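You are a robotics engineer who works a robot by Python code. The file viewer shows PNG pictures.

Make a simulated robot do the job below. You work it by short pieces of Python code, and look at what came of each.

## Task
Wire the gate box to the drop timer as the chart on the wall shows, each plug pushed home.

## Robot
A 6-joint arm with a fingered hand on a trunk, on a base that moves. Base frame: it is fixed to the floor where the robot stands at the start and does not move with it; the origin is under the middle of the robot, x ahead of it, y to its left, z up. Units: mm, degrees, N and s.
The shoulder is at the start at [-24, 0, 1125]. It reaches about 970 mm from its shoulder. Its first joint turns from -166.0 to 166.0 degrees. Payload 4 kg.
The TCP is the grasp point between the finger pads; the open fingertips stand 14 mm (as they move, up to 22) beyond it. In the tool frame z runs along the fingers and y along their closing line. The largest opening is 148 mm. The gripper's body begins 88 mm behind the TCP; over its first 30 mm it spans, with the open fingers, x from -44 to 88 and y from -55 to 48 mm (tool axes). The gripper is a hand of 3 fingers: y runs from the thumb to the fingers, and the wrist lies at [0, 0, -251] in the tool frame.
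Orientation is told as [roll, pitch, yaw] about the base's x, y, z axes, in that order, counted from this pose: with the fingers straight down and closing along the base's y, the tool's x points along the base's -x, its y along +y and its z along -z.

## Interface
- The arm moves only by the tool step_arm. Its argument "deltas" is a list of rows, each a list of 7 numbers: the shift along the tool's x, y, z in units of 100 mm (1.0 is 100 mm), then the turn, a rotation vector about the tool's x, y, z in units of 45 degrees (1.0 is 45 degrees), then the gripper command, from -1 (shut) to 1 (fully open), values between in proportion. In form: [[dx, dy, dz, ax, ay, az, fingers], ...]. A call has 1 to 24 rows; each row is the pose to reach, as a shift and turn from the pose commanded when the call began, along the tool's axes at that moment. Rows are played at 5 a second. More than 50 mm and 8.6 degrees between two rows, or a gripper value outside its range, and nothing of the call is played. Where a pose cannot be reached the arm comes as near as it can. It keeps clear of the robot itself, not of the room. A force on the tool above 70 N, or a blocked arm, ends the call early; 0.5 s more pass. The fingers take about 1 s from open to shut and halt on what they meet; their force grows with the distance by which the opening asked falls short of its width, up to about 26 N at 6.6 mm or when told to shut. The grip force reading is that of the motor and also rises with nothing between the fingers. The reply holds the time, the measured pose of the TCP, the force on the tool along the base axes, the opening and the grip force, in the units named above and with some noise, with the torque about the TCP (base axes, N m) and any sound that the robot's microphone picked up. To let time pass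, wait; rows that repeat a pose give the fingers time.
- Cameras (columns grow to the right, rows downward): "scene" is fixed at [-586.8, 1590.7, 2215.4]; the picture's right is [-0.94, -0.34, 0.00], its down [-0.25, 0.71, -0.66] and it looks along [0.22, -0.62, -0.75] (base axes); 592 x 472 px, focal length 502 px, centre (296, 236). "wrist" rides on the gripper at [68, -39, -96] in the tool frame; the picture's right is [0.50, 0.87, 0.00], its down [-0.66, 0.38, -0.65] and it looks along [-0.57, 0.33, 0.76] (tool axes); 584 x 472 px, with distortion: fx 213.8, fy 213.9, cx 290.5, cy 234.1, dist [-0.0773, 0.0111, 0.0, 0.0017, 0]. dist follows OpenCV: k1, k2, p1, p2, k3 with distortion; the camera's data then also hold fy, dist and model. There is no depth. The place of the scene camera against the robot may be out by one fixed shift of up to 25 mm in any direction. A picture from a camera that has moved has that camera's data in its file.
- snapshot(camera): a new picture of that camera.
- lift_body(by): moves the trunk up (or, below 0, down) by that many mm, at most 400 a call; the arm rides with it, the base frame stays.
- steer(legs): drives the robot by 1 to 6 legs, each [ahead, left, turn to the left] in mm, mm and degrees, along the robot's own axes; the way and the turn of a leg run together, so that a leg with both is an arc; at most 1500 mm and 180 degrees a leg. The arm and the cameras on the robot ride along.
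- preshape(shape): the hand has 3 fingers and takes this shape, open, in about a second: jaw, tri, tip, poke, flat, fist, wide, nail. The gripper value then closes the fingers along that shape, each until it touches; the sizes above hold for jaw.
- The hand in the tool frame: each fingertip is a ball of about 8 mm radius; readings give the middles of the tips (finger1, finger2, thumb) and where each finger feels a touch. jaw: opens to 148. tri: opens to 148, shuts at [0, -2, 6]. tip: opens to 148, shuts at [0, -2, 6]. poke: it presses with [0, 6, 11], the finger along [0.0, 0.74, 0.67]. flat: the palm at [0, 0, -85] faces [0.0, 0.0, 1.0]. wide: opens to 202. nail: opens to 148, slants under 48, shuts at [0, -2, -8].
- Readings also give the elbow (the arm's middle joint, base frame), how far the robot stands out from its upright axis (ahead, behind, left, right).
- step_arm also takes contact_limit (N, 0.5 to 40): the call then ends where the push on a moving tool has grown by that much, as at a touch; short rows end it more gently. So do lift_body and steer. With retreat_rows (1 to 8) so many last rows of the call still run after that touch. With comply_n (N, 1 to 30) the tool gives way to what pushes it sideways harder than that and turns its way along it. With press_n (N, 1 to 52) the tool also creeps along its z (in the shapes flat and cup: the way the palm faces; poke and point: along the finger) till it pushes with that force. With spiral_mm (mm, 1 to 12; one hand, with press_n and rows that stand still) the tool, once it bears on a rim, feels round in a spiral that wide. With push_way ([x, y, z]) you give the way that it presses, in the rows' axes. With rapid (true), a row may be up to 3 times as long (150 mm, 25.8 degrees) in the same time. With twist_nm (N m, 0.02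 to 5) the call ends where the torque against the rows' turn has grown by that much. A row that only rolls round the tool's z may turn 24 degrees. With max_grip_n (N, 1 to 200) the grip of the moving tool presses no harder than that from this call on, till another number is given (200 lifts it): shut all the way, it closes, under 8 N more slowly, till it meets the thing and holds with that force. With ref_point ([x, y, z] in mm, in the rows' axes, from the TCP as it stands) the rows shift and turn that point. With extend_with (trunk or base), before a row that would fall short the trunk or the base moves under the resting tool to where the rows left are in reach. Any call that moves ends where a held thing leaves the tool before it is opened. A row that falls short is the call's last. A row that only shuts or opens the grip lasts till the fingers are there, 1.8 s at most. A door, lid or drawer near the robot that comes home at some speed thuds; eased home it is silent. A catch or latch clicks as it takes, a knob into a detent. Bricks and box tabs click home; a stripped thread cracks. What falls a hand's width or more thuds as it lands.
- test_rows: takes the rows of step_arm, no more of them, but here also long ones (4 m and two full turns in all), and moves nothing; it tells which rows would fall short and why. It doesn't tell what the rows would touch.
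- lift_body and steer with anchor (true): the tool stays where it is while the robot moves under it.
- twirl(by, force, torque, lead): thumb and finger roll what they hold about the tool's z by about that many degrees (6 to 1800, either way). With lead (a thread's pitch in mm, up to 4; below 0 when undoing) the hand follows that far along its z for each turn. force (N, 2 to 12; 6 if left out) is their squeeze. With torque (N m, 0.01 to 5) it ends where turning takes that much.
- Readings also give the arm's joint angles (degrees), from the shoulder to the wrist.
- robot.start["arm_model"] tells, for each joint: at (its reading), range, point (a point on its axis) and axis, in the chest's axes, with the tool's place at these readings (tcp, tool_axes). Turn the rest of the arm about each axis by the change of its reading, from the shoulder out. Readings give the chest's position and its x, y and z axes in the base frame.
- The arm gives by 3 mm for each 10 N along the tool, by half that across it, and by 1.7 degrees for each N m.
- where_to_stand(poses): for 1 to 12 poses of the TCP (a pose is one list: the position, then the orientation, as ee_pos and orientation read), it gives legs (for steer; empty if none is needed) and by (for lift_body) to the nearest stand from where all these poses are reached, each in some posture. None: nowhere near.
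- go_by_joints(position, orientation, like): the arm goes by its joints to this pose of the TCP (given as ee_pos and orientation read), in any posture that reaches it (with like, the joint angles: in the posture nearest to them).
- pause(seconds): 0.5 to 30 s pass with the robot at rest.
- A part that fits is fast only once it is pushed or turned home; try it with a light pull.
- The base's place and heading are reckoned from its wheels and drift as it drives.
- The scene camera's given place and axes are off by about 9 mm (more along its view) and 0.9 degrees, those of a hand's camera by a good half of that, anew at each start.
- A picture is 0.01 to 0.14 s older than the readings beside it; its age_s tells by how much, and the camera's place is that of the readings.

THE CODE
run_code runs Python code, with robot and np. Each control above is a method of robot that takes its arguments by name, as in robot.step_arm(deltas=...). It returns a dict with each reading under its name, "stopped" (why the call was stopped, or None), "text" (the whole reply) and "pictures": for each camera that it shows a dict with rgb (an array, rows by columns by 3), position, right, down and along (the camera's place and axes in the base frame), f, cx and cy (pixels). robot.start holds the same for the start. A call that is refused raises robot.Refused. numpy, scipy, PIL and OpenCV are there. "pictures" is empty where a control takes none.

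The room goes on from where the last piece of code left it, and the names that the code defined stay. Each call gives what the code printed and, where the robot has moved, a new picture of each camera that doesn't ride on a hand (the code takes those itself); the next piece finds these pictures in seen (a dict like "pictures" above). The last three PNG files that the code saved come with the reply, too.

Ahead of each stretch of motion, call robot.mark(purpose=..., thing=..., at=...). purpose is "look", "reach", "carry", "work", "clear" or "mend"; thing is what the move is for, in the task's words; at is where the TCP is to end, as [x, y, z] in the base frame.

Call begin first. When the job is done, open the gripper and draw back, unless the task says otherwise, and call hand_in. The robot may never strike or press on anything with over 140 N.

Request:
begin()

```text
The code runs in /workdir/runs/start0.
time: 0.0
ee_pos: [333.1, -92.1, 1047.3]
orientation: [0.0, 0.2, 0.0]
contact_force: [-0.7, 0.0, -0.3]
moment: [-0.02, 0.0, -0.01]
finger_gap: 147.9
finger_force: 0.0
shape: jaw
fingertips: [[71.7, 40.8, 6.6], [-70.7, 41.3, 5.1], [0.2, -81.8, 5.9]]
joint angles: [15.5, -0.7, 0.0, 123.7, 2.7, 49.8, -107.1]
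elbow: [55.8, -6.2, 1488.9]
trunk travel left (down, up): [-275.0, 42.0]
robot x, y, heading: [-0.1, -0.2, -0.1]
stands out: [416.0, 278.0, 348.0, 260.0]
chest position: [-53.7, 1.2, 1129.1]
chest axes: [[0.9912, 0.0, -0.1322], [0.0, 1.0, 0.0], [0.1322, 0.0, 0.9912]]
at 0 s; pictures: scene
```

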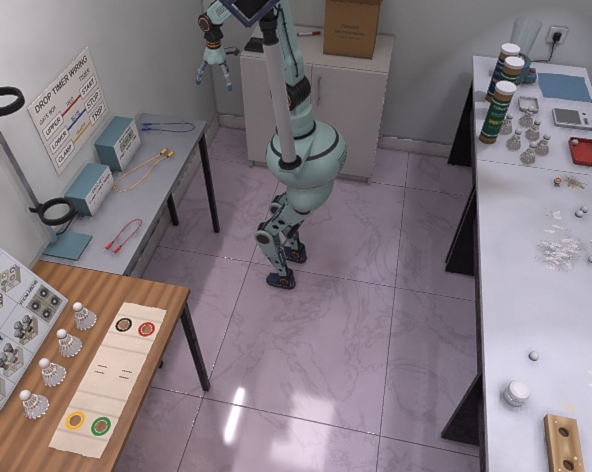

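```python
from PIL import Image
import cv2, json
print({k:(v if k not in('pictures',) else None) for k,v in robot.start.items()})
s=robot.snapshot(camera='scene'); w=robot.snapshot(camera='wrist')
ps=s['pictures']['scene']; pw=w['pictures']['wrist']
print({k:v for k,v in ps.items() if k!='rgb'}); print({k:v for k,v in pw.items() if k!='rgb'})
im=Image.fromarray(ps['rgb']).crop((0,30,240,290)).resize((1200,1300),Image.BICUBIC); im.save('a.png')
Image.fromarray(pw['rgb']).resize((1168,944),Image.BICUBIC).save('b.png')
```

```text
{'stopped': None, 'text': 'time: 0.0\nee_pos: [333.1, -92.1, 1047.3]\norientation: [0.0, 0.2, 0.0]\ncontact_force: [-0.7, 0.0, -0.3]\nmoment: [-0.02, 0.0, -0.01]\nfinger_gap: 147.9\nfinger_force: 0.0\nshape: jaw\nfingertips: [[71.7, 40.8, 6.6], [-70.7, 41.3, 5.1], [0.2, -81.8, 5.9]]\njoint angles: [15.5, -0.7, 0.0, 123.7, 2.7, 49.8, -107.1]\nelbow: [55.8, -6.2, 1488.9]\ntrunk travel left (down, up): [-275.0, 42.0]\nrobot x, y, heading: [-0.1, -0.2, -0.1]\nstands out: [416.0, 278.0, 348.0, 260.0]\nchest position: [-53.7, 1.2, 1129.1]\nchest axes: [[0.9912, 0.0, -0.1322], [0.0, 1.0, 0.0], [0.1322, 0.0, 0.9912]]', 'time': 0.0, 'ee_pos': [333.1, -92.1, 1047.3], 'orientation': [0.0, 0.2, 0.0], 'contact_force': [-0.7, 0.0, -0.3], 'moment': [-0.02, 0.0, -0.01], 'finger_gap': 147.9, 'finger_force': 0.0, 'shape': 'jaw', 'fingertips': [[71.7, 40.8, 6.6], [-70.7, 41.3, 5.1], [0.2, -81.8, 5.9]], 'joint angles': [15.5, -0.7, 0.0, 123.7, 2.7, 49.8, -107.1], 'elbow': [55.8, -6.2, 1488.9], 'trunk travel left (down, up)': [-275.0, 42.0], 'robot x, y, heading': [-0.1, -0.2, -0.1], 'stands out': [416.0, 278.0, 348.0, 260.0], 'chest position': [-53.7, 1.2, 1129.1], 'chest axes': [[0.9912, 0.0, -0.1322], [0.0, 1.0, 0.0], [0.1322, 0.0, 0.9912]], 'pictures': None, 'arm_model':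 {'at': [15.47, -0.73, 0.0, 123.65, 2.65, 49.78, -107.05], 'range': [[-164.0, 164.0], [-84.0, 118.0], [0.0, 0.0], [2.0, 147.0], [-164.0, 164.0], [-115.0, 115.0], [-172.0, 172.0]], 'point': [[30.0, 0.0, -167.5], [30.0, 0.0, 0.0], [28.6, 0.4, 112.3], [62.0, -8.9, 374.9], [171.4, -39.1, 346.7], [361.6, -91.8, 218.9], [370.8, -91.8, 149.6]], 'axis': [[0.0, 0.0, -1.0], [0.2667, 0.9638, 0.0], [0.0, 0.0, 0.0], [0.2667, 0.9638, 0.0], [0.809, -0.2239, -0.5435], [0.2906, 0.956, 0.0388], [0.1323, 0.0, -0.9912]], 'slides': [False, False, False, False, False, False, False], 'tcp': [394.7, -91.7, -29.5], 'tool_axes': [[-0.9912, 0.0, -0.1323], [0.0, 1.0, 0.0], [0.1323, 0.0, -0.9912]]}}
{'position': array([-586.8, 1590.7, 2215.4]), 'right': array([-0.9415, -0.3369,  0.    ]), 'down': array([-0.2541,  0.7101, -0.6566]), 'along': array([ 0.2212, -0.6182, -0.7542]), 'f': 501.7, 'cx': 296.0, 'cy': 236.0, 'age_s': 0.106}
{'position': array([ 265.5, -130.9, 1143.2]), 'right': array([-5.005e-01,  8.657e-01, -3.000e-04]), 'down': array([0.6551, 0.3789, 0.6537]), 'along': array([ 0.566 ,  0.327 , -0.7568]), 'f': 213.8, 'cx': 290.5, 'cy': 234.1, 'fy': 213.9, 'dist': array([-0.0773,  0.0111,  0.    ,  0.0017,  0.    ]), 'model': 'radial', 'age_s': 0.099}
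at 0 s; pictures: a.png, b.png
```

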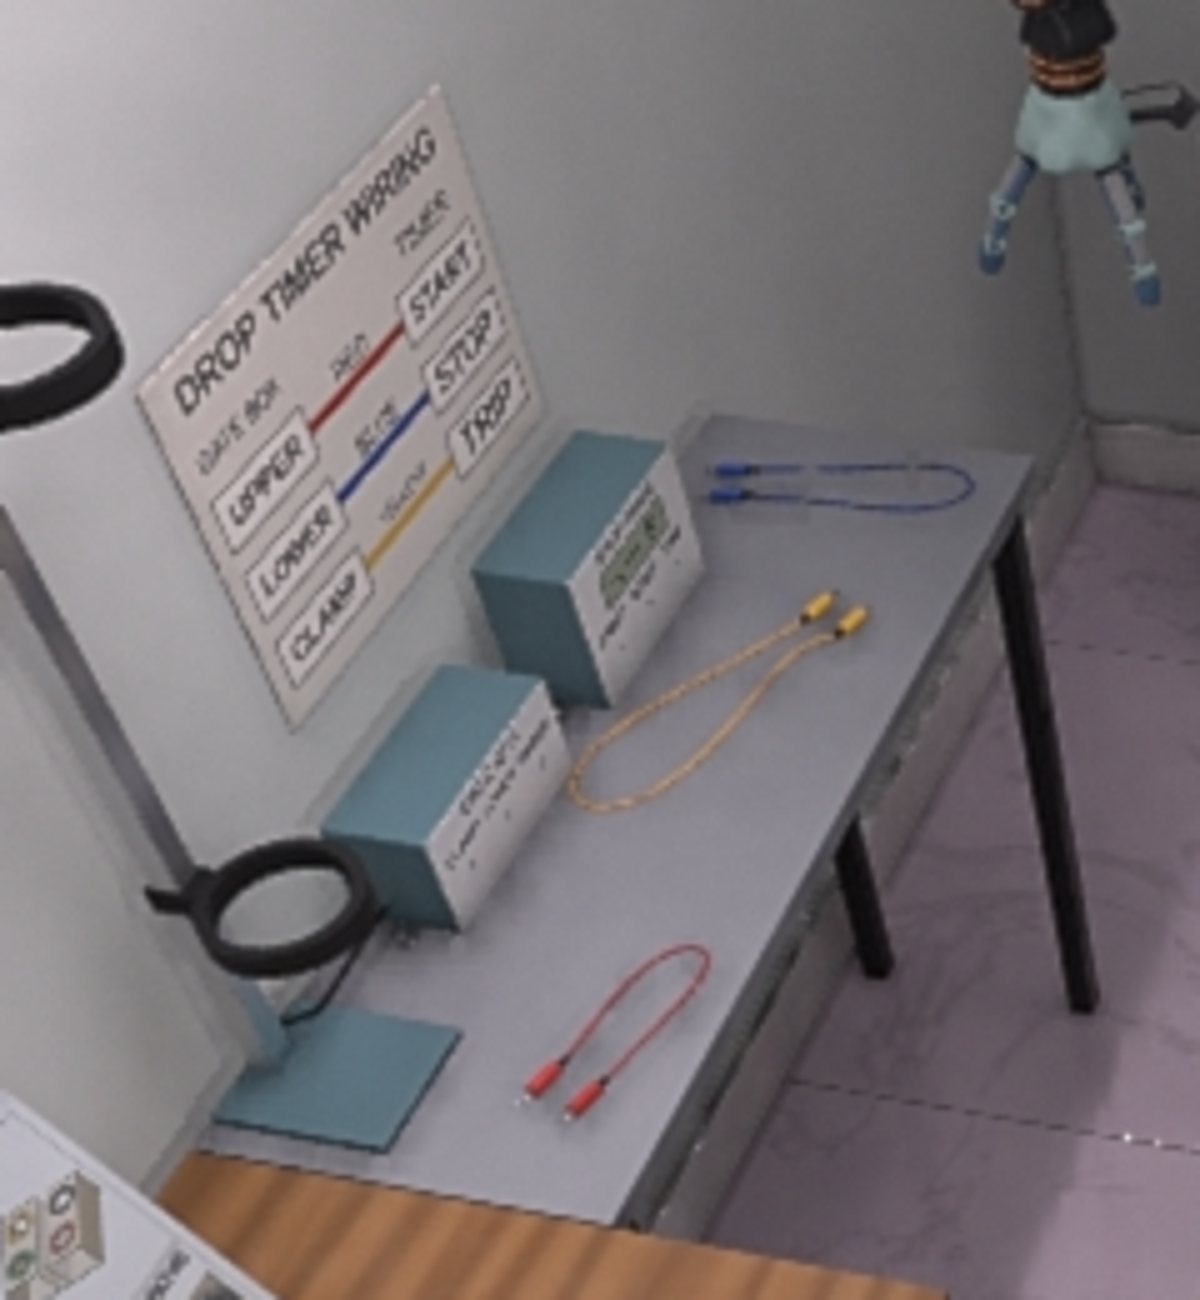

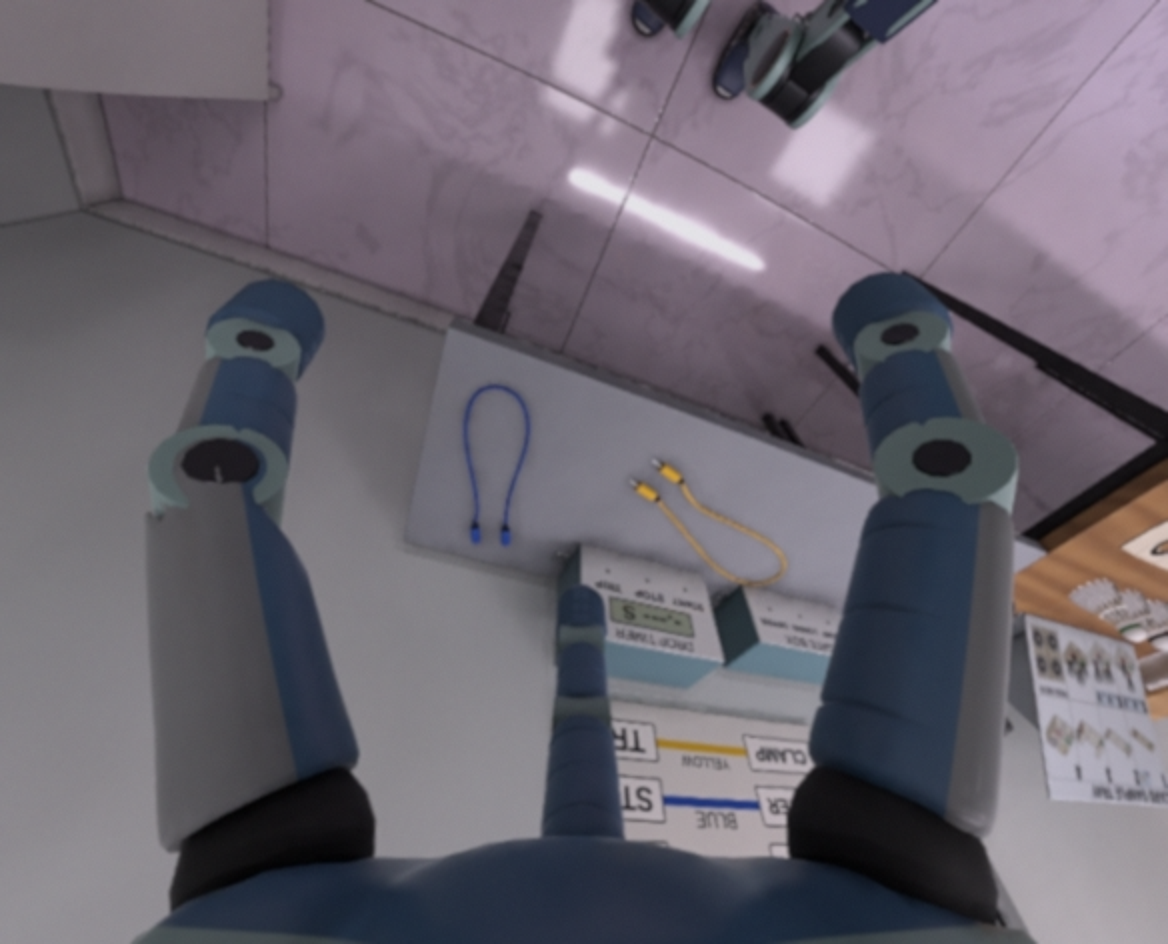

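```python
from scipy.spatial.transform import Rotation as Rot
np.set_printoptions(precision=2,suppress=True,linewidth=160)
def ray(p,u,v):
    if 'dist' in p:
        K=np.array([[p['f'],0,p['cx']],[0,p['fy'],p['cy']],[0,0,1]])
        x,y=cv2.undistortPointsIter(np.array([[[u,v]]],float),K,np.array(p['dist'],float),None,None,(3,100,1e-9))[0,0]
    else: x,y=(u-p['cx'])/p['f'],(v-p['cy'])/p['f']
    d=x*p['right']+y*p['down']+p['along']; return np.array(p['position'],float),d/np.linalg.norm(d)
def proj(p,X):
    X=np.atleast_2d(X)-p['position']; c=np.stack([X@p['right'],X@p['down'],X@p['along']],1)
    x,y=c[:,0]/c[:,2],c[:,1]/c[:,2]
    if 'dist' in p:
        k1,k2,p1,p2,k3=p['dist']; r2=x*x+y*y; f=1+k1*r2+k2*r2*r2+k3*r2**3
        x,y=x*f+2*p1*x*y+p2*(r2+2*x*x), y*f+p1*(r2+2*y*y)+2*p2*x*y
    return np.stack([p['f']*x+p['cx'],p.get('fy',p['f'])*y+p['cy']],1)
def tri(rs):
    A=np.zeros((3,3));b=np.zeros(3)
    for o,d in rs:
        M=np.eye(3)-np.outer(d,d);A+=M;b+=M@o
    X=np.linalg.solve(A,b); return X,[round(float(np.linalg.norm(np.cross(X-o,d))),1) for o,d in rs]
def onz(p,u,v,z):
    o,d=ray(p,u,v); return o+d*(z-o[2])/d[2]
S=lambda u,v:((u+.5)/5-.5,30+(v+.5)/5-.5)
W=lambda u,v:((u+.5)/2-.5,(v+.5)/2-.5)
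pts={'corner_front':((1032,457),(449,328)),'corner_back':((705,415),(405,543)),'blue1':((732,470),(475,535)),'blue2':((727,496),(506,537)),
'y1':((819,605),(647,492)),'y2':((852,621),(671,474)),'timer_top_front_L':((568,583),(724,662)),'timer_bot_R':((703,568),(581,545)),'timer_botL':((610,706),(701,573)),'timer_top_back_L':((473,573),(685,688)),'gate_topfrontR':((543,680),(759,642)),'gate_botR':((570,775),(744,587)),'legfoot':((1085,1008),(535,213))}
for k,(a,b) in pts.items():
    print(k,*tri([ray(ps,*S(*a)),ray(pw,*W(*b))]))
def crop(p,box,sc,name,rot=0):
    im=Image.fromarray(p['rgb'] if isinstance(p,dict) else p).crop(box); im=im.resize((im.width*sc,im.height*sc),Image.BICUBIC)
    if rot: im=im.rotate(rot,expand=True)
    im.save(name)
def avgsnap(cam,n=6):
    L=[robot.snapshot(camera=cam)['pictures'][cam] for i in range(n)]
    p=dict(L[-1]); p['rgb']=np.mean([l['rgb'] for l in L],0).round().astype(np.uint8)
    for k in('position','right','down','along'): p[k]=np.mean([l[k] for l in L],0)
    return p
ps0=avgsnap('scene'); pw0=avgsnap('wrist')
crop(pw0,(220,180,440,420),5,'a.png',180)
crop(ps0,(55,105,185,225),9,'b.png')
crop(ps0,(90,205,160,265),12,'c.png')
```

```text
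corner_front [ 487.33 -158.56  745.55] [14.5, 14.5]
corner_back [ 834.28 -113.14  742.32] [6.6, 6.6]
blue1 [749.68 -30.14 754.1 ] [7.9, 7.9]
blue2 [730.15   9.42 756.01] [8.7, 8.7]
y1 [557.91 128.02 762.7 ] [12.5, 12.5]
y2 [519.33 136.25 762.06] [12.8, 12.8]
timer_top_front_L [660.94 311.37 897.91] [10.3, 10.3]
timer_bot_R [693.41 110.8  755.89] [9.7, 9.7]
timer_botL [662.06 307.01 758.82] [13.2, 13.2]
timer_top_back_L [750.48 320.96 895.03] [6.3, 6.3]
gate_topfrontR [650.42 383.51 856.65] [9.8, 9.8]
gate_botR [651.17 390.89 759.13] [9.0, 9.0]
legfoot [ 507.09 -126.53  -24.32] [22.0, 22.0]
at 0 s; pictures: a.png, b.png, c.png
```

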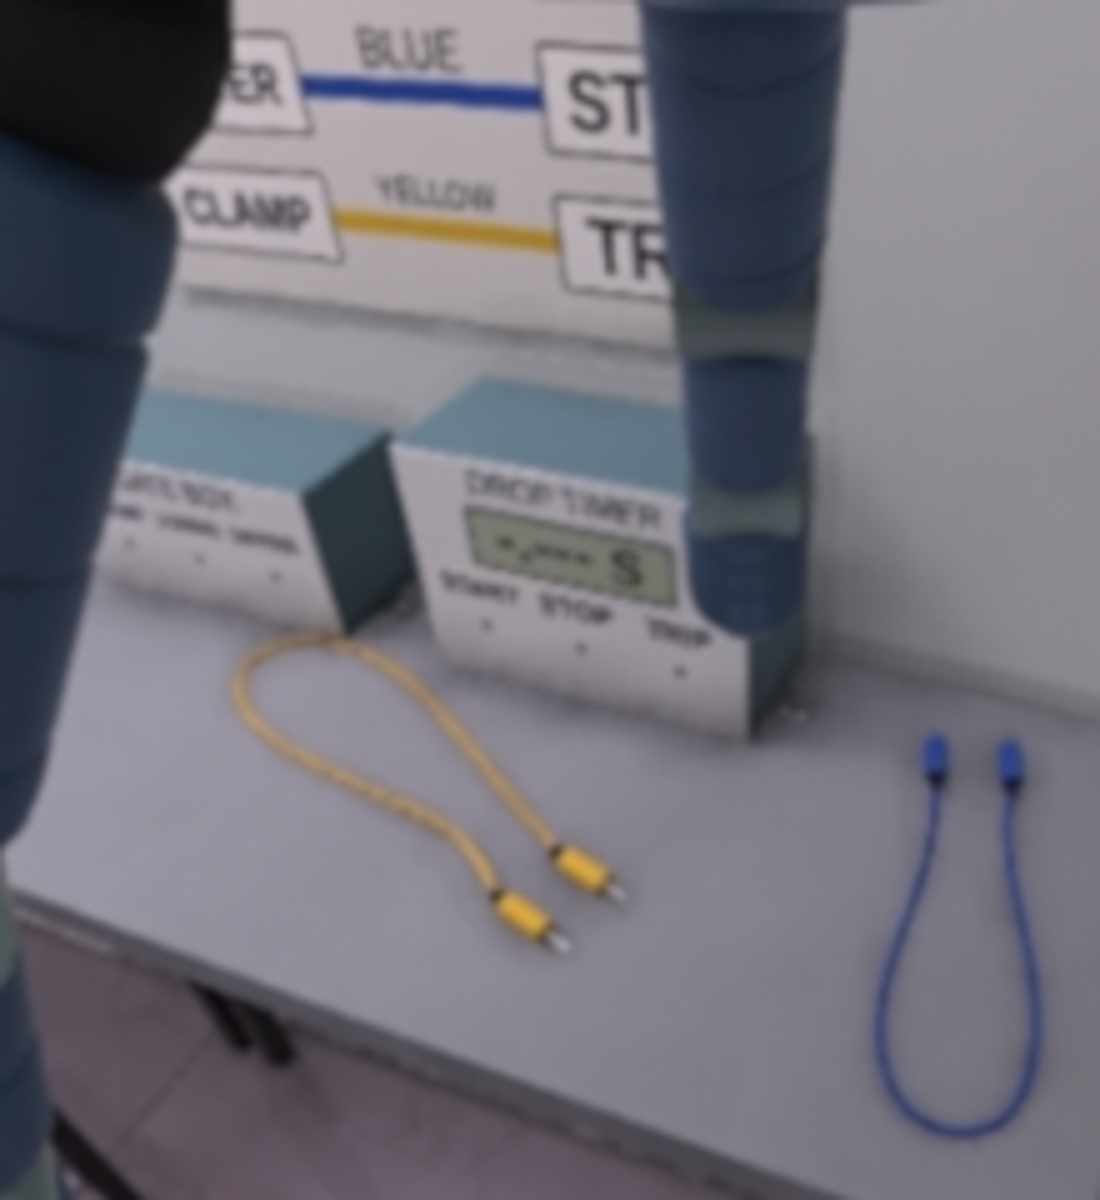

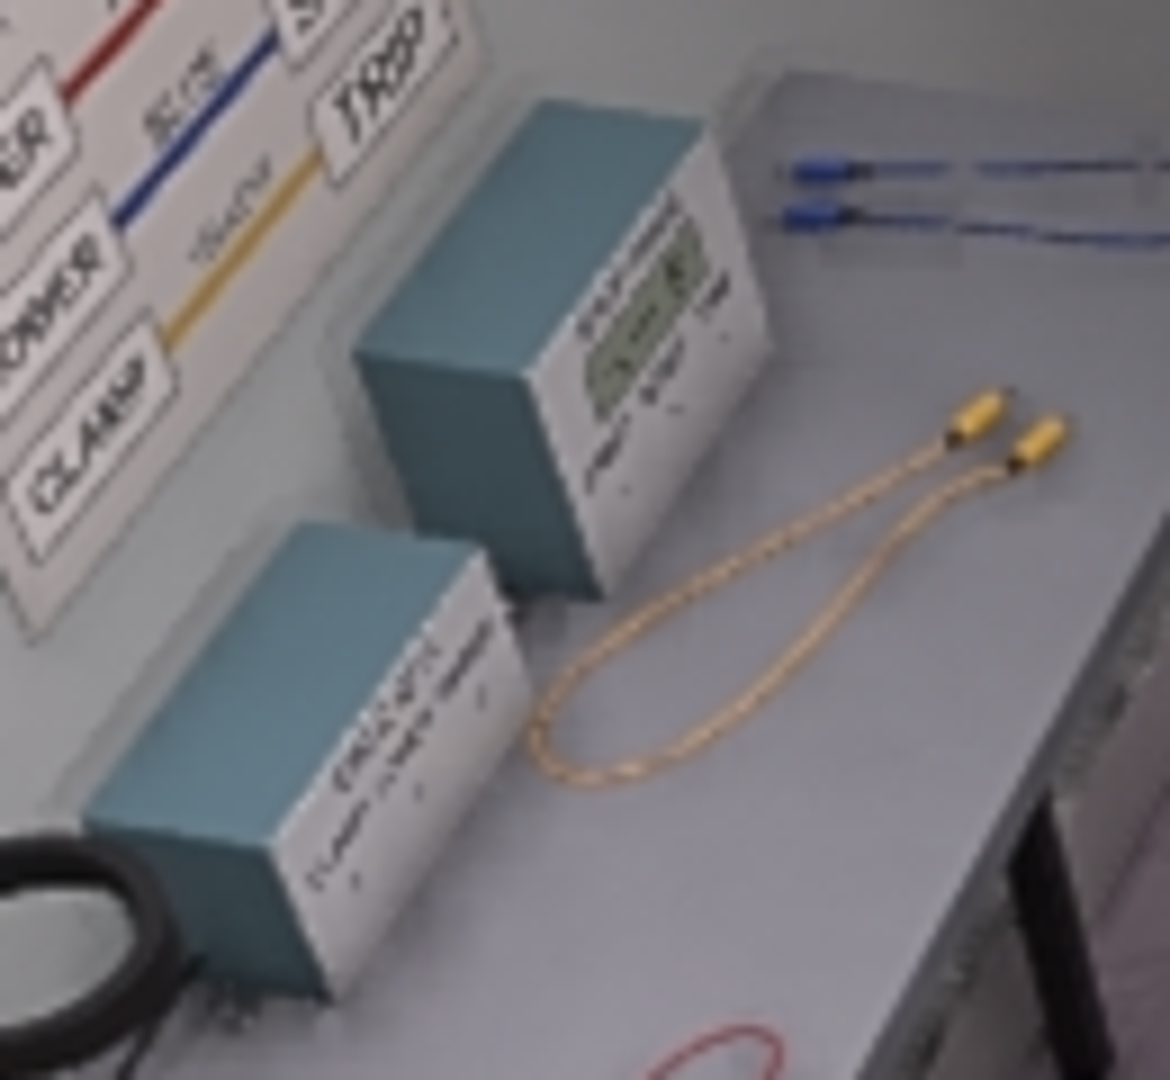

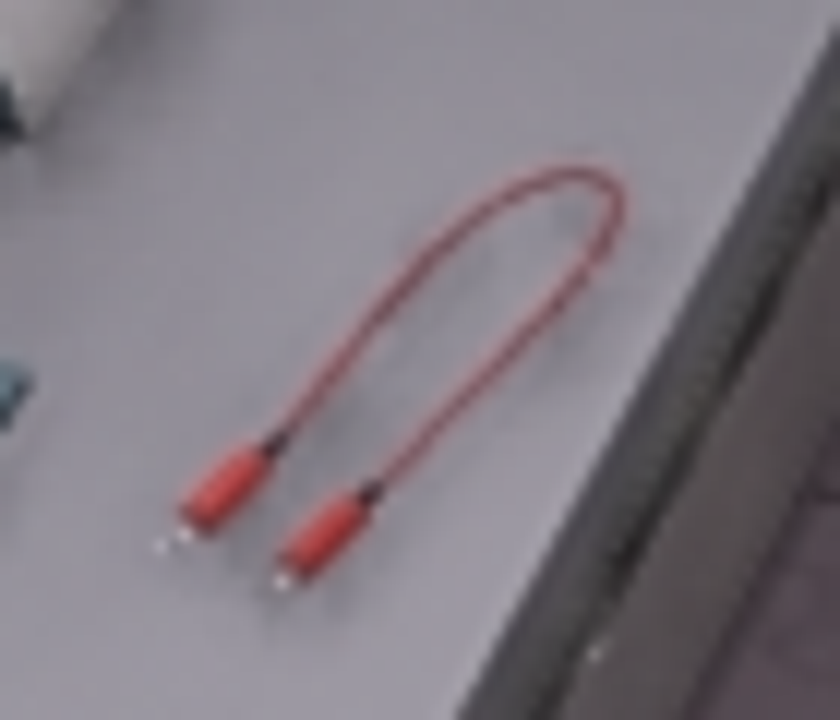

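```python
for k,a in {'frontR':(1032,457),'frontL':(610,1222),'backL':(195,1150),'backR':(705,415),'redA_rear':(562,1062),'redA_front':(528,1092),'redB_rear':(600,1082),'redB_front':(570,1112),'redapex':(700,946),'gateBL':(457,928),'gateBR':(570,775),'timBL':(610,706),'timBR':(703,568),'standFL':(385,1148),'standFR':(462,1030),'y1':(819,605),'y2':(852,621)}.items():
    print(k,onz(ps0,*S(*a),752))
print('wood corner',onz(ps0,188,288,750))
for k,a in {'frontR':(449,328),'front2':(870,478),'backR':(405,543),'y1rear':(658,499),'y1front':(637,485),'y1tip':(628,479),'y2rear':(681,482),'y2front':(661,466),'y2tip':(652,459),'b1rear':(475,528),'b1front':(476,543),'b2rear':(506,530),'b2front':(506,546),'timBR':(581,545),'timBL':(701,573),'gateBR':(744,587)}.items():
    print('w',k,onz(pw0,*W(*a),755))
crop(ps0,(20,40,120,185),8,'a.png')
crop(ps0,(180,0,380,300),4,'b.png')
```

```text
frontR [ 500.01 -155.93  752.  ]
frontL [376.57 776.47 752.  ]
backL [703.63 822.83 752.  ]
backR [ 833.7  -109.25  752.  ]
redA_rear [495.23 657.13 752.  ]
redA_front [502.68 691.47 752.  ]
redB_rear [456.79 664.56 752.  ]
redB_front [461.73 697.58 752.  ]
redapex [460.04 515.65 752.  ]
gateBL [654.09 564.12 752.  ]
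gateBR [669.1  379.67 752.  ]
timBL [685.46 292.48 752.  ]
timBR [709.69  99.14 752.  ]
standFL [571.85 773.66 752.  ]
standFR [586.43 655.24 752.  ]
y1 [582.43 109.99 752.  ]
y2 [543.16 119.8  752.  ]
wood corner [121.68 749.38 750.  ]
w frontR [ 466.4  -159.93  755.  ]
w front2 [386.88 359.9  755.  ]
w backR [ 805.62 -112.67  755.  ]
w y1rear [551.16 147.26 755.  ]
w y1front [544.47 109.84 755.  ]
w y1tip [541.73  94.51 755.  ]
w y2rear [513.04 154.2  755.  ]
w y2front [504.57 116.94 755.  ]
w y2tip [501.18 101.16 755.  ]
w b1rear [722.32 -36.04 755.  ]
w b1front [752.19 -23.38 755.  ]
w b2rear [704.37   2.62 755.  ]
w b2front [736.44  16.38 755.  ]
w timBR [680.28 107.92 755.  ]
w timBL [647.32 301.86 755.  ]
w gateBR [642.69 388.73 755.  ]
at 0 s; pictures: a.png, b.png
```

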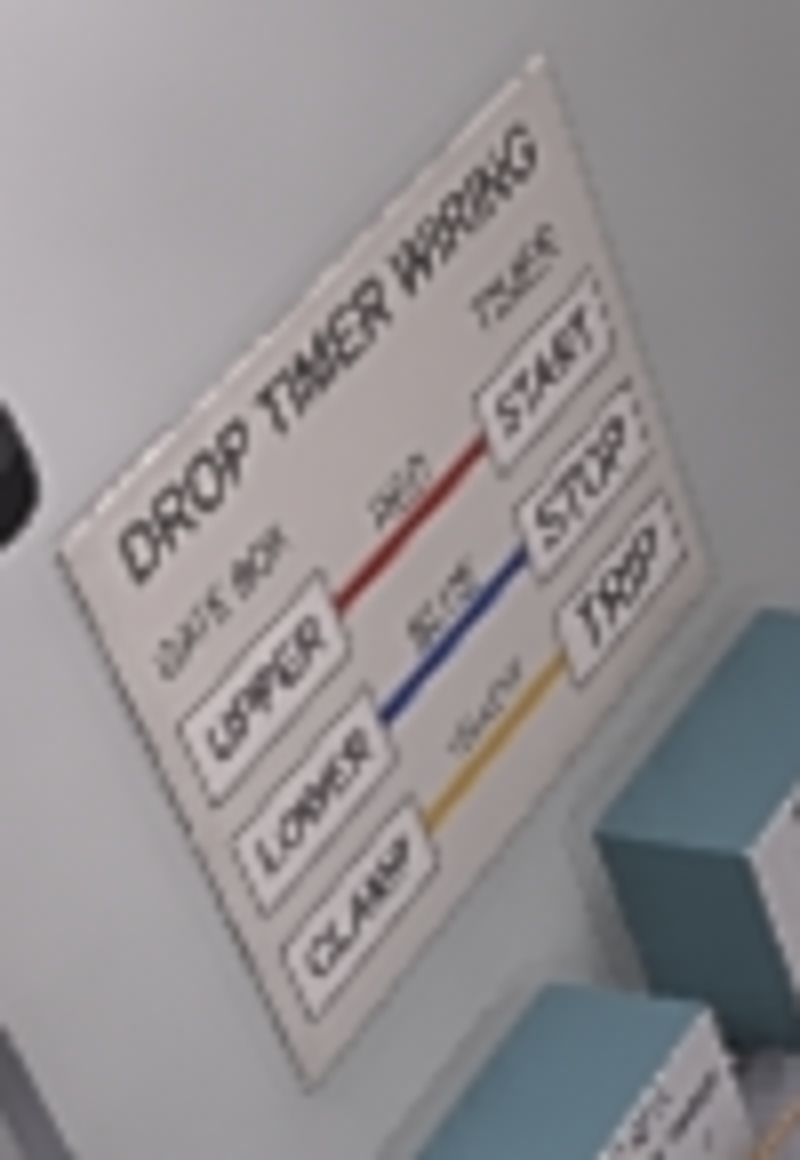

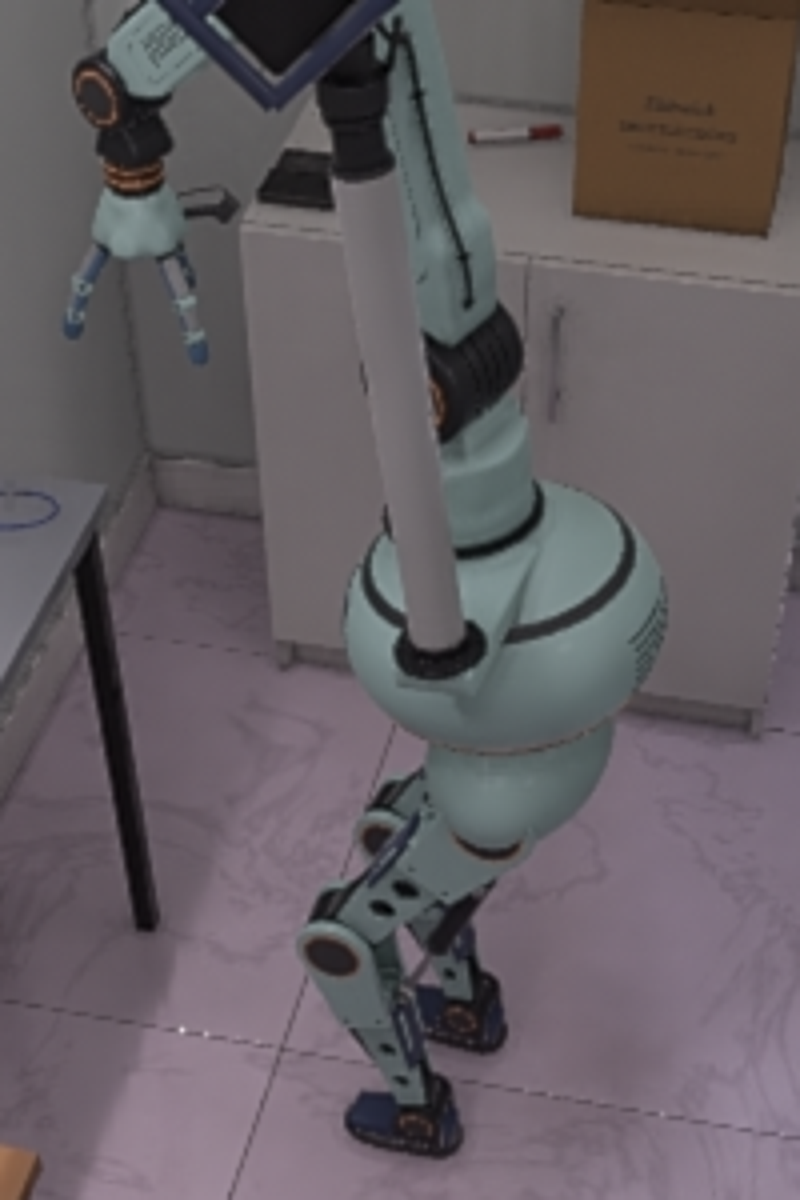

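```python
from scipy.optimize import least_squares
R0=np.diag([-1.,1,-1]); Z=np.array([0,0,1.])
def Rof(o): return Rot.from_euler('xyz',o,degrees=True).as_matrix()@R0
def ori(R): return Rot.from_matrix(R@R0).as_euler('xyz',degrees=True)
def Rz(a): return Rot.from_euler('z',a,degrees=True).as_matrix()
def dirv(a): return np.array([np.cos(np.radians(a)),np.sin(np.radians(a)),0])
E1=np.array([np.cos(np.radians(30)),.5,0])   # finger1 radial (top finger)
def Rgrip(az,t):
    d=dirv(az); s,c=np.sin(np.radians(t)),np.cos(np.radians(t))
    z=s*d-c*Z; e=c*d+s*Z
    return np.stack([e,np.cross(z,e),z],1)@np.stack([E1,np.cross(Z,E1),Z],1).T
PINCH=-8.7*E1+np.array([0,0,6.])
am=robot.start['arm_model']; JI=[0,1,3,4,5,6]
def fk(q):
    R=np.eye(3);p=np.zeros(3);P=[]
    for i in JI:
        a=np.array(am['axis'][i]);a/=np.linalg.norm(a);o=np.array(am['point'][i])
        P.append(R@o+p)
        Ri=Rot.from_rotvec(a*np.radians(q[i]-am['at'][i])).as_matrix()
        p=p+R@(o-Ri@o);R=R@Ri
    return R@np.array(am['tcp'])+p,R@np.array(am['tool_axes']).T,P
C0p=np.array(robot.start['chest position']);C0R=np.array(robot.start['chest axes']).T
def ik(p,R,q0,base=(0,0,0),chest=None):
    if chest is None: Cp=Rz(base[2])@C0p+[base[0],base[1],0];CR=Rz(base[2])@C0R
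    else: Cp,CR=chest
    pl=CR.T@(p-Cp);Rl=CR.T@R
    def f(x):
        q=np.insert(x,2,0);a,b,_=fk(q);return np.r_[a-pl,200*Rot.from_matrix(b@Rl.T).as_rotvec()]
    r=least_squares(f,np.delete(q0,2));return np.insert(r.x,2,0),np.linalg.norm(r.fun)
print(fk(am['at'])[0]@C0R.T+C0p, ori(C0R@fk(am['at'])[1]))
tg={'redA':([480,668,760],79),'redB':([440,675,760],79),'UPPER':([615,420,800],6),'START':([625,265,800],9),'b1':([730,-33,760],23),'b2':([712,6,760],23),'y1':([549,138,760],-100),'y2':([511,145,760],-102),'TRIP':([645,140,800],9),'CLAMP':([605,540,800],6)}
for base in [(60,300,8),(80,330,20),(100,250,25)]:
    print(base)
    for k,(p,az) in tg.items():
        R=Rgrip(az,50);q,e=ik(np.array(p)-R@PINCH,R,np.array([0,40,0,80,0,20,60.]),base);print('  ',k,q.round(0),round(e,1))
print(robot.where_to_stand(poses=[list(np.array(p)-Rgrip(az,50)@PINCH)+list(ori(Rgrip(az,50))) for p,az in tg.values()])['text'])
```

```text
[ 333.63  -90.5  1047.68] [ 0.   -0.01  0.  ]
(60, 300, 8)
   redA [-15.  55.   0. 108. -63. -43.  70.] 0.0
   redB [-18.  54.   0. 114. -55. -45.  63.] 0.0
   UPPER [ -6.  47.   0. 119.  10. -44.  57.] 0.0
   START [ 16.  47.   0. 119. -21. -44.  66.] 0.0
   b1 [ 45.  77.   0.  50.  77.  47. -55.] 0.0
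   b2 [ 43.  71.   0.  65.  86.  45. -66.] 0.0
   y1 [  5.  61.   0.  86. -59.  59. 210.] 0.0
   y2 [  4.  59.   0.  93. -60.  58. 216.] 0.0
   TRIP [ 31.  51.   0. 108. -43. -41.  77.] 0.0
   CLAMP [-22.  49.   0. 112.  31. -41.  49.] 0.0
(80, 330, 20)
   redA [ -2.  54.   0. 113. -61. -47.  66.] 0.0
   redB [ -5.  53.   0. 119. -54. -49.  60.] 0.0
   UPPER [  8.  46.   0. 124.   6. -48.  61.] 0.0
   START [ 32.  48.   0. 122. -25. -48.  67.] 0.0
   b1 [  59.   79.    0.   50. -103.  -50.  124.] 0.0
   b2 [ 57.  72.   0.  65. -94. -47. 113.] 0.0
   y1 [ 19.  60.   0.  91. 119. -55.  33.] 0.0
   y2 [ 18.  58.   0.  98. 118. -54.  38.] 0.0
   TRIP [ 46.  52.   0. 110. -47. -43.  78.] 0.0
   CLAMP [ -9.  47.   0. 118.  26. -44.  55.] 0.0
(100, 250, 25)
   redA [ -8.  54.   0. 110. -52. -44.  68.] 0.0
   redB [-12.  54.   0. 115. -44. -46.  62.] 0.0
   UPPER [  0.  46.   0. 123.  20. -47.  59.] 0.0
   START [ 25.  47.   0. 127. -11. -51.  64.] 0.0
   b1 [ 59.  69.   0.  74. -87. -45. 106.] 0.0
   b2 [ 57.  65.   0.  84. -79. -45.  97.] 0.0
   y1 [ 15.  59.   0.  94. 124. -58.  37.] 0.0
   y2 [ 14.  57.   0. 101. 125. -56.  42.] 0.0
   TRIP [ 42.  49.   0. 120. -32. -47.  70.] 0.0
   CLAMP [-14.  49.   0. 112.  41. -42.  48.] 0.0
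legs: [[150.0, 75.0, 0.0]]
by: 0.0
at 0 s; pictures: scene
```

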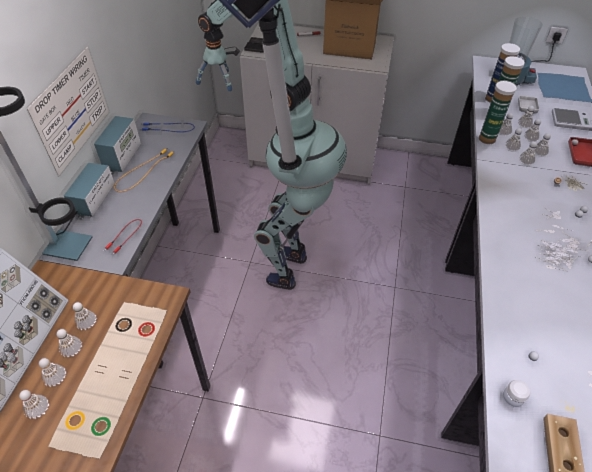

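```python
robot.mark(purpose='reach',thing='red lead plug',at=[415,240,1047])
r=robot.steer(legs=[[90,260,10]]);print(r['text'])
r=robot.preshape(shape='tip');print(r['text'])
pw1=avgsnap('wrist');ps1=avgsnap('scene')
crop(pw1,(0,0,584,472),2,'a.png',180)
crop(pw1,(170,180,430,420),5,'b.png',180)
```

```text
time: 3.0
ee_pos: [407.0, 229.1, 1048.0]
orientation: [0.0, 0.0, 9.5]
contact_force: [0.6, -0.3, 0.3]
moment: [0.02, 0.01, -0.01]
finger_gap: 147.9
finger_force: 0.1
shape: jaw
fingertips: [[71.7, 40.8, 6.6], [-70.7, 41.3, 5.1], [0.2, -81.8, 5.9]]
joint angles: [15.5, -0.7, 0.0, 123.6, 2.6, 49.8, -107.0]
elbow: [121.2, 265.2, 1494.6]
trunk travel left (down, up): [-275.0, 42.0]
robot x, y, heading: [63.5, 265.3, 9.5]
stands out: [416.0, 278.0, 347.0, 260.0]
chest position: [11.2, 256.5, 1129.5]
chest axes: [[0.9775, 0.1644, -0.1321], [-0.1658, 0.9862, 0.0004], [0.1303, 0.0215, 0.9912]]
time: 3.9
ee_pos: [408.6, 230.4, 1048.0]
orientation: [0.0, 0.0, 9.5]
contact_force: [0.3, -0.1, 0.3]
moment: [0.03, 0.02, 0.01]
finger_gap: 147.9
finger_force: 0.0
shape: tip
fingertips: [[71.7, 40.8, 6.6], [-70.7, 41.3, 5.1], [0.2, -81.8, 5.9]]
joint angles: [15.5, -0.7, 0.0, 123.7, 2.7, 49.8, -107.1]
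elbow: [121.2, 265.2, 1494.6]
trunk travel left (down, up): [-275.0, 42.0]
robot x, y, heading: [63.6, 265.7, 9.5]
stands out: [416.0, 278.0, 348.0, 260.0]
chest position: [10.7, 256.9, 1128.9]
chest axes: [[0.9775, 0.1644, -0.1322], [-0.1658, 0.9862, 0.0], [0.1304, 0.0219, 0.9912]]
at 4 s; pictures: scene, a.png, b.png
```

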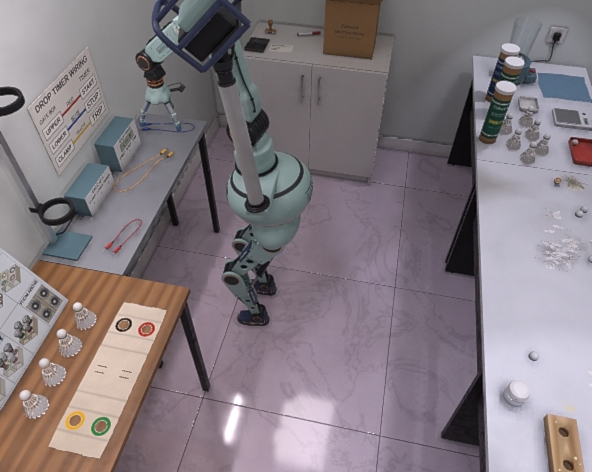

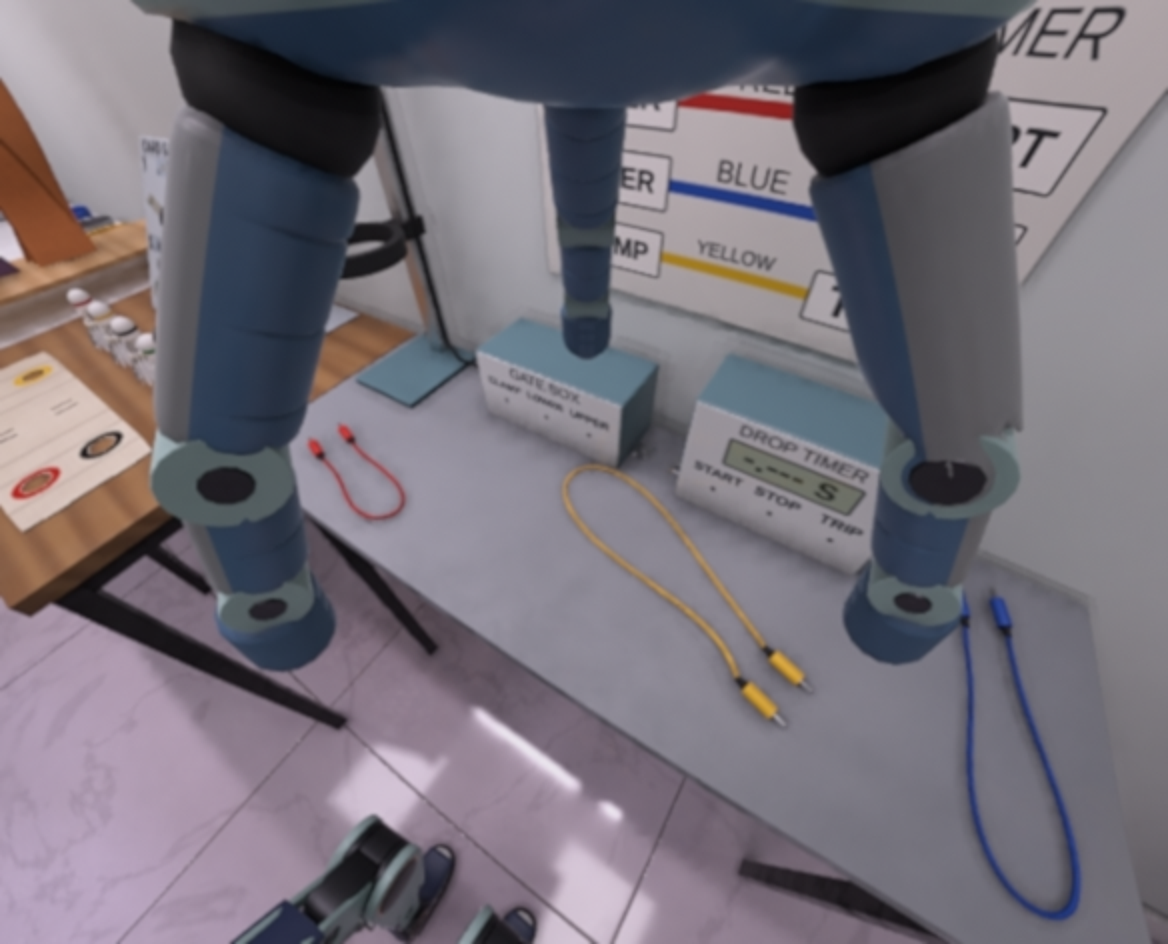

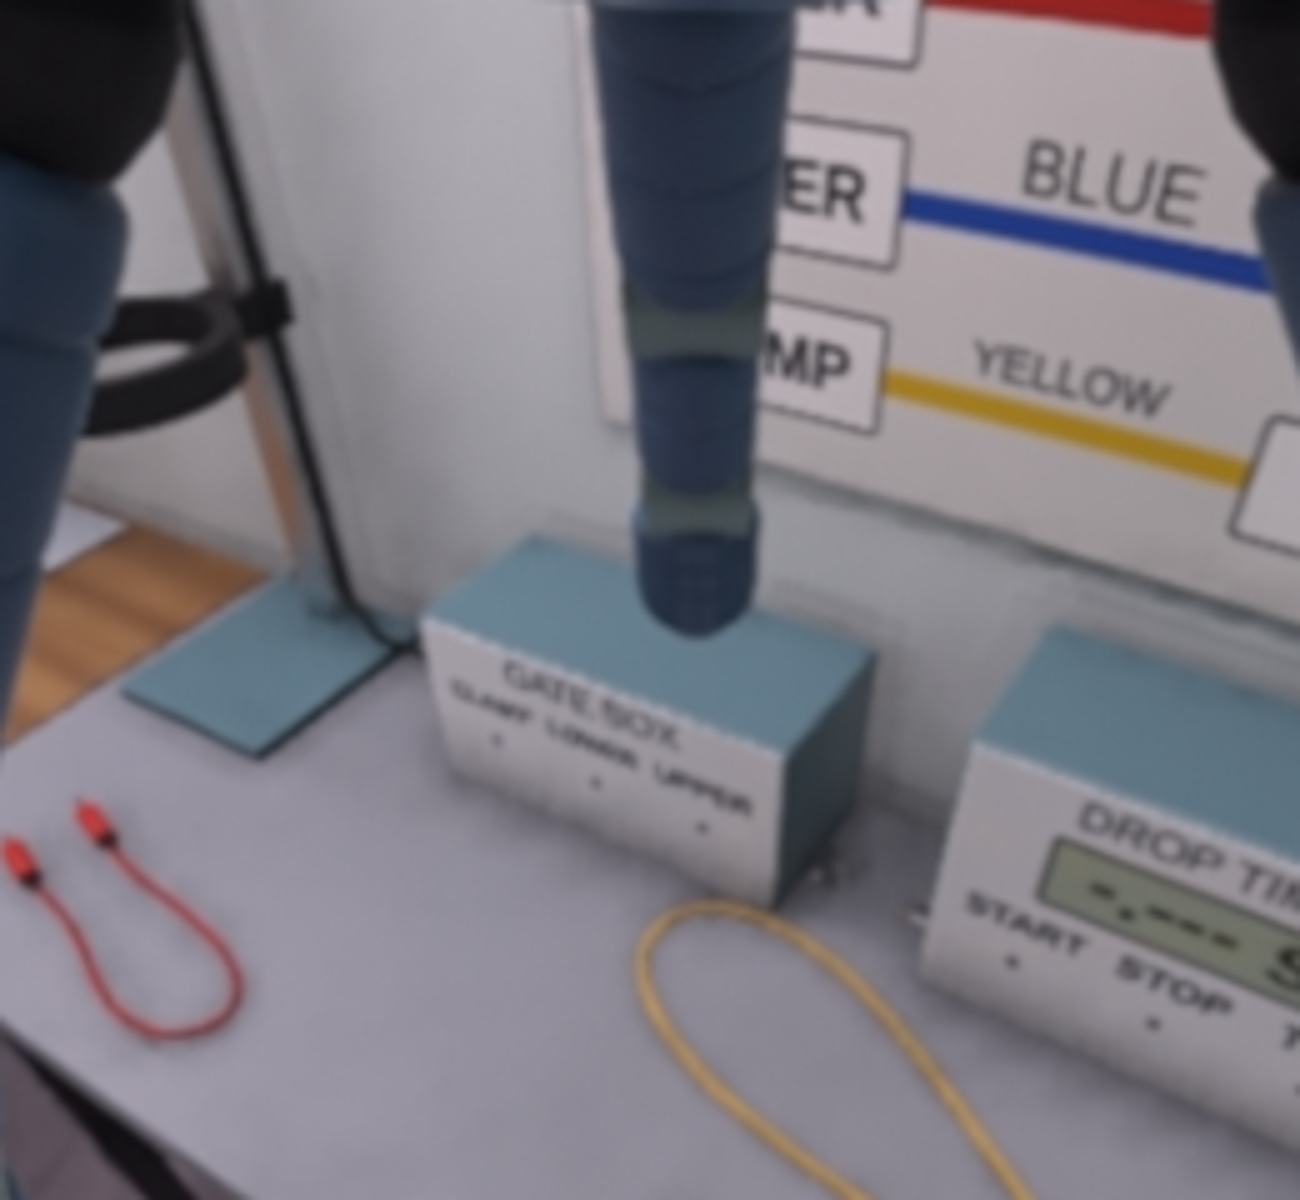

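```python
from scipy import ndimage as ndi
def dark(p,u,v,rad=3):
    g=p['rgb'].astype(float).mean(2); u0,v0=int(round(u)),int(round(v))
    sub=g[v0-2:v0+3,u0-2:u0+3]; j,i=np.unravel_index(sub.argmin(),sub.shape); u0+=i-2;v0+=j-2
    sub=g[v0-rad:v0+rad+1,u0-rad:u0+rad+1]; bg=np.median(np.r_[sub[0],sub[-1],sub[:,0],sub[:,-1]])
    w=np.clip(bg-sub-0.25*(bg-sub.min()),0,None); yy,xx=np.mgrid[-rad:rad+1,-rad:rad+1]
    return u0+(w*xx).sum()/w.sum(),v0+(w*yy).sum()/w.sum()
def unrot(box,sc,u,v): return box[2]-(u+.5)/sc-.5, box[3]-(v+.5)/sc-.5
B0=(220,180,440,420);F=(0,0,584,472);B1=(170,180,430,420)
h0={'CLAMP':(129,543),'LOWER':(199,559),'UPPER':(276,577),'START':(487,625),'STOP':(581,648),'TRIP':(680,671)}
h1={'CLAMP':(507,400),'LOWER':(546,417),'UPPER':(589,435),'START':(713,489),'STOP':(769,513),'TRIP':(830,540)}
obs={}
for k in h0:
    a=dark(pw0,*unrot(B0,5,*h0[k]));b=dark(pw1,*unrot(F,2,*h1[k]));obs[k]={0:a,1:b}
    print(k,*tri([ray(pw0,*a),ray(pw1,*b)]))
for k,(a,b) in {'y1':((583,869),(787,668)),'y2':((524,916),(760,700)),'b1':((1011,760),(1001,612)),'gateBR':((345,633),(618,468)),'gateTR':((303,497),(623,405)),'timTL':((392,443),(697,402)),'timBR':((752,740),(852,575))}.items():
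    print(k,*tri([ray(pw0,*unrot(B0,5,*a)),ray(pw1,*unrot(F,2,*b))]))
for k,a in {'redA':(346,432),'redB':(316,448),'redAboot':(353,443),'redBboot':(323,459)}.items(): print(k,onz(pw1,*unrot(F,2,*a),757))
print('ring',tri([ray(ps0,*S(283,905)),ray(pw1,*unrot(F,2,365,250))]))
chest=(np.array(r['chest position']),np.array(r['chest axes']).T)
q_now=np.array(r['joint angles'])
R=Rgrip(79,50);pt=np.array([455,590,880.])
q,e=ik(pt,R,np.array([-10,50,0,110,-60,-45,70.]),chest=chest);print(q,e)
for s in np.linspace(0,1,11):
    a,b,P=fk(q_now+(q-q_now)*s);print(chest[0]+chest[1]@a,chest[1]@b[:,2],chest[0]+chest[1]@P[4])
```

```text
CLAMP [606.39 526.69 796.03] [1.3, 1.3]
LOWER [612.05 462.46 801.07] [2.2, 2.2]
UPPER [623.79 406.57 796.72] [2.1, 2.1]
START [641.73 255.01 801.86] [1.1, 1.1]
STOP [651.39 195.78 800.55] [0.6, 0.6]
TRIP [658.61 135.99 802.21] [0.1, 0.1]
y1 [536.58 115.68 771.21] [0.1, 0.1]
y2 [499.25 122.67 769.89] [0.4, 0.4]
b1 [716.02 -34.84 770.98] [1.0, 1.0]
gateBR [627.8  362.73 770.2 ] [0.3, 0.3]
gateTR [633.23 367.61 857.32] [1.3, 1.3]
timTL [637.39 291.31 901.13] [0.7, 0.7]
timBR [668.37  97.57 763.71] [0.8, 0.8]
redA [458.77 688.17 757.  ]
redB [417.05 692.18 757.  ]
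redAboot [453.76 661.34 757.  ]
redBboot [413.24 666.   757.  ]
ring (array([598.61, 731.04, 949.7 ]), [11.3, 11.3])
[-10.54  36.36   0.   122.88 -70.06 -42.98  75.74] 8.611876410474413e-12
[ 407.37  230.72 1047.04] [-0.  0. -1.] [ 407.83  230.42 1297.63]
[ 442.59  223.12 1024.7 ] [ 0.09 -0.09 -0.99] [ 419.68  244.69 1273.3 ]
[ 478.93  227.31 1004.96] [ 0.2  -0.13 -0.97] [ 429.33  260.25 1248.38]
[513.55 244.61 986.66] [ 0.31 -0.13 -0.94] [ 436.66  276.87 1222.96]
[542.99 275.12 968.84] [ 0.4  -0.08 -0.91] [ 441.57  294.3  1197.18]
[563.6  317.63 951.01] [ 0.48  0.02 -0.88] [ 443.98  312.3  1171.15]
[572.05 369.59 933.2 ] [ 0.51  0.16 -0.85] [ 443.87  330.61 1144.97]
[565.86 427.33 916.  ] [ 0.5   0.31 -0.81] [ 441.21  348.96 1118.77]
[543.82 486.43 900.46] [ 0.43  0.48 -0.77] [ 436.02  367.08 1092.65]
[506.22 542.17 887.98] [ 0.31  0.63 -0.71] [ 428.35  384.72 1066.72]
[455.01 590.06 880.01] [ 0.15  0.75 -0.64] [ 418.27  401.62 1041.08]
at 4 s; pictures: none, as the robot has not moved
```

```python
R=Rgrip(80,50);pt=np.array([447,600,865.])
q,e=ik(pt,R,np.array([-10,50,0,110,-60,-45,70.]),chest=chest)
robot.mark(purpose='reach',thing='red lead plug',at=list(pt))
r=robot.go_by_joints(position=list(pt),orientation=list(ori(R)),like=list(q));print(r['text'])
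pw2=avgsnap('wrist')
crop(pw2,F,2,'a.png',180)
```

```text
time: 7.5
ee_pos: [447.2, 601.5, 865.4]
orientation: [31.0, 41.7, -57.8]
contact_force: [-1.0, -0.7, 0.0]
moment: [-0.01, 0.0, 0.0]
finger_gap: 147.9
finger_force: 0.1
shape: tip
fingertips: [[71.7, 40.8, 6.6], [-70.7, 41.3, 5.1], [0.2, -81.8, 5.9]]
joint angles: [-12.1, 38.9, 0.0, 122.3, -67.6, -43.5, 72.8]
elbow: [320.6, 363.3, 1357.2]
trunk travel left (down, up): [-275.0, 42.0]
robot x, y, heading: [63.6, 265.7, 9.5]
stands out: [506.0, 278.0, 348.0, 260.0]
chest position: [10.7, 256.9, 1128.9]
chest axes: [[0.9775, 0.1644, -0.1323], [-0.1658, 0.9862, 0.0], [0.1305, 0.0219, 0.9912]]
at 8 s; pictures: scene, a.png
```

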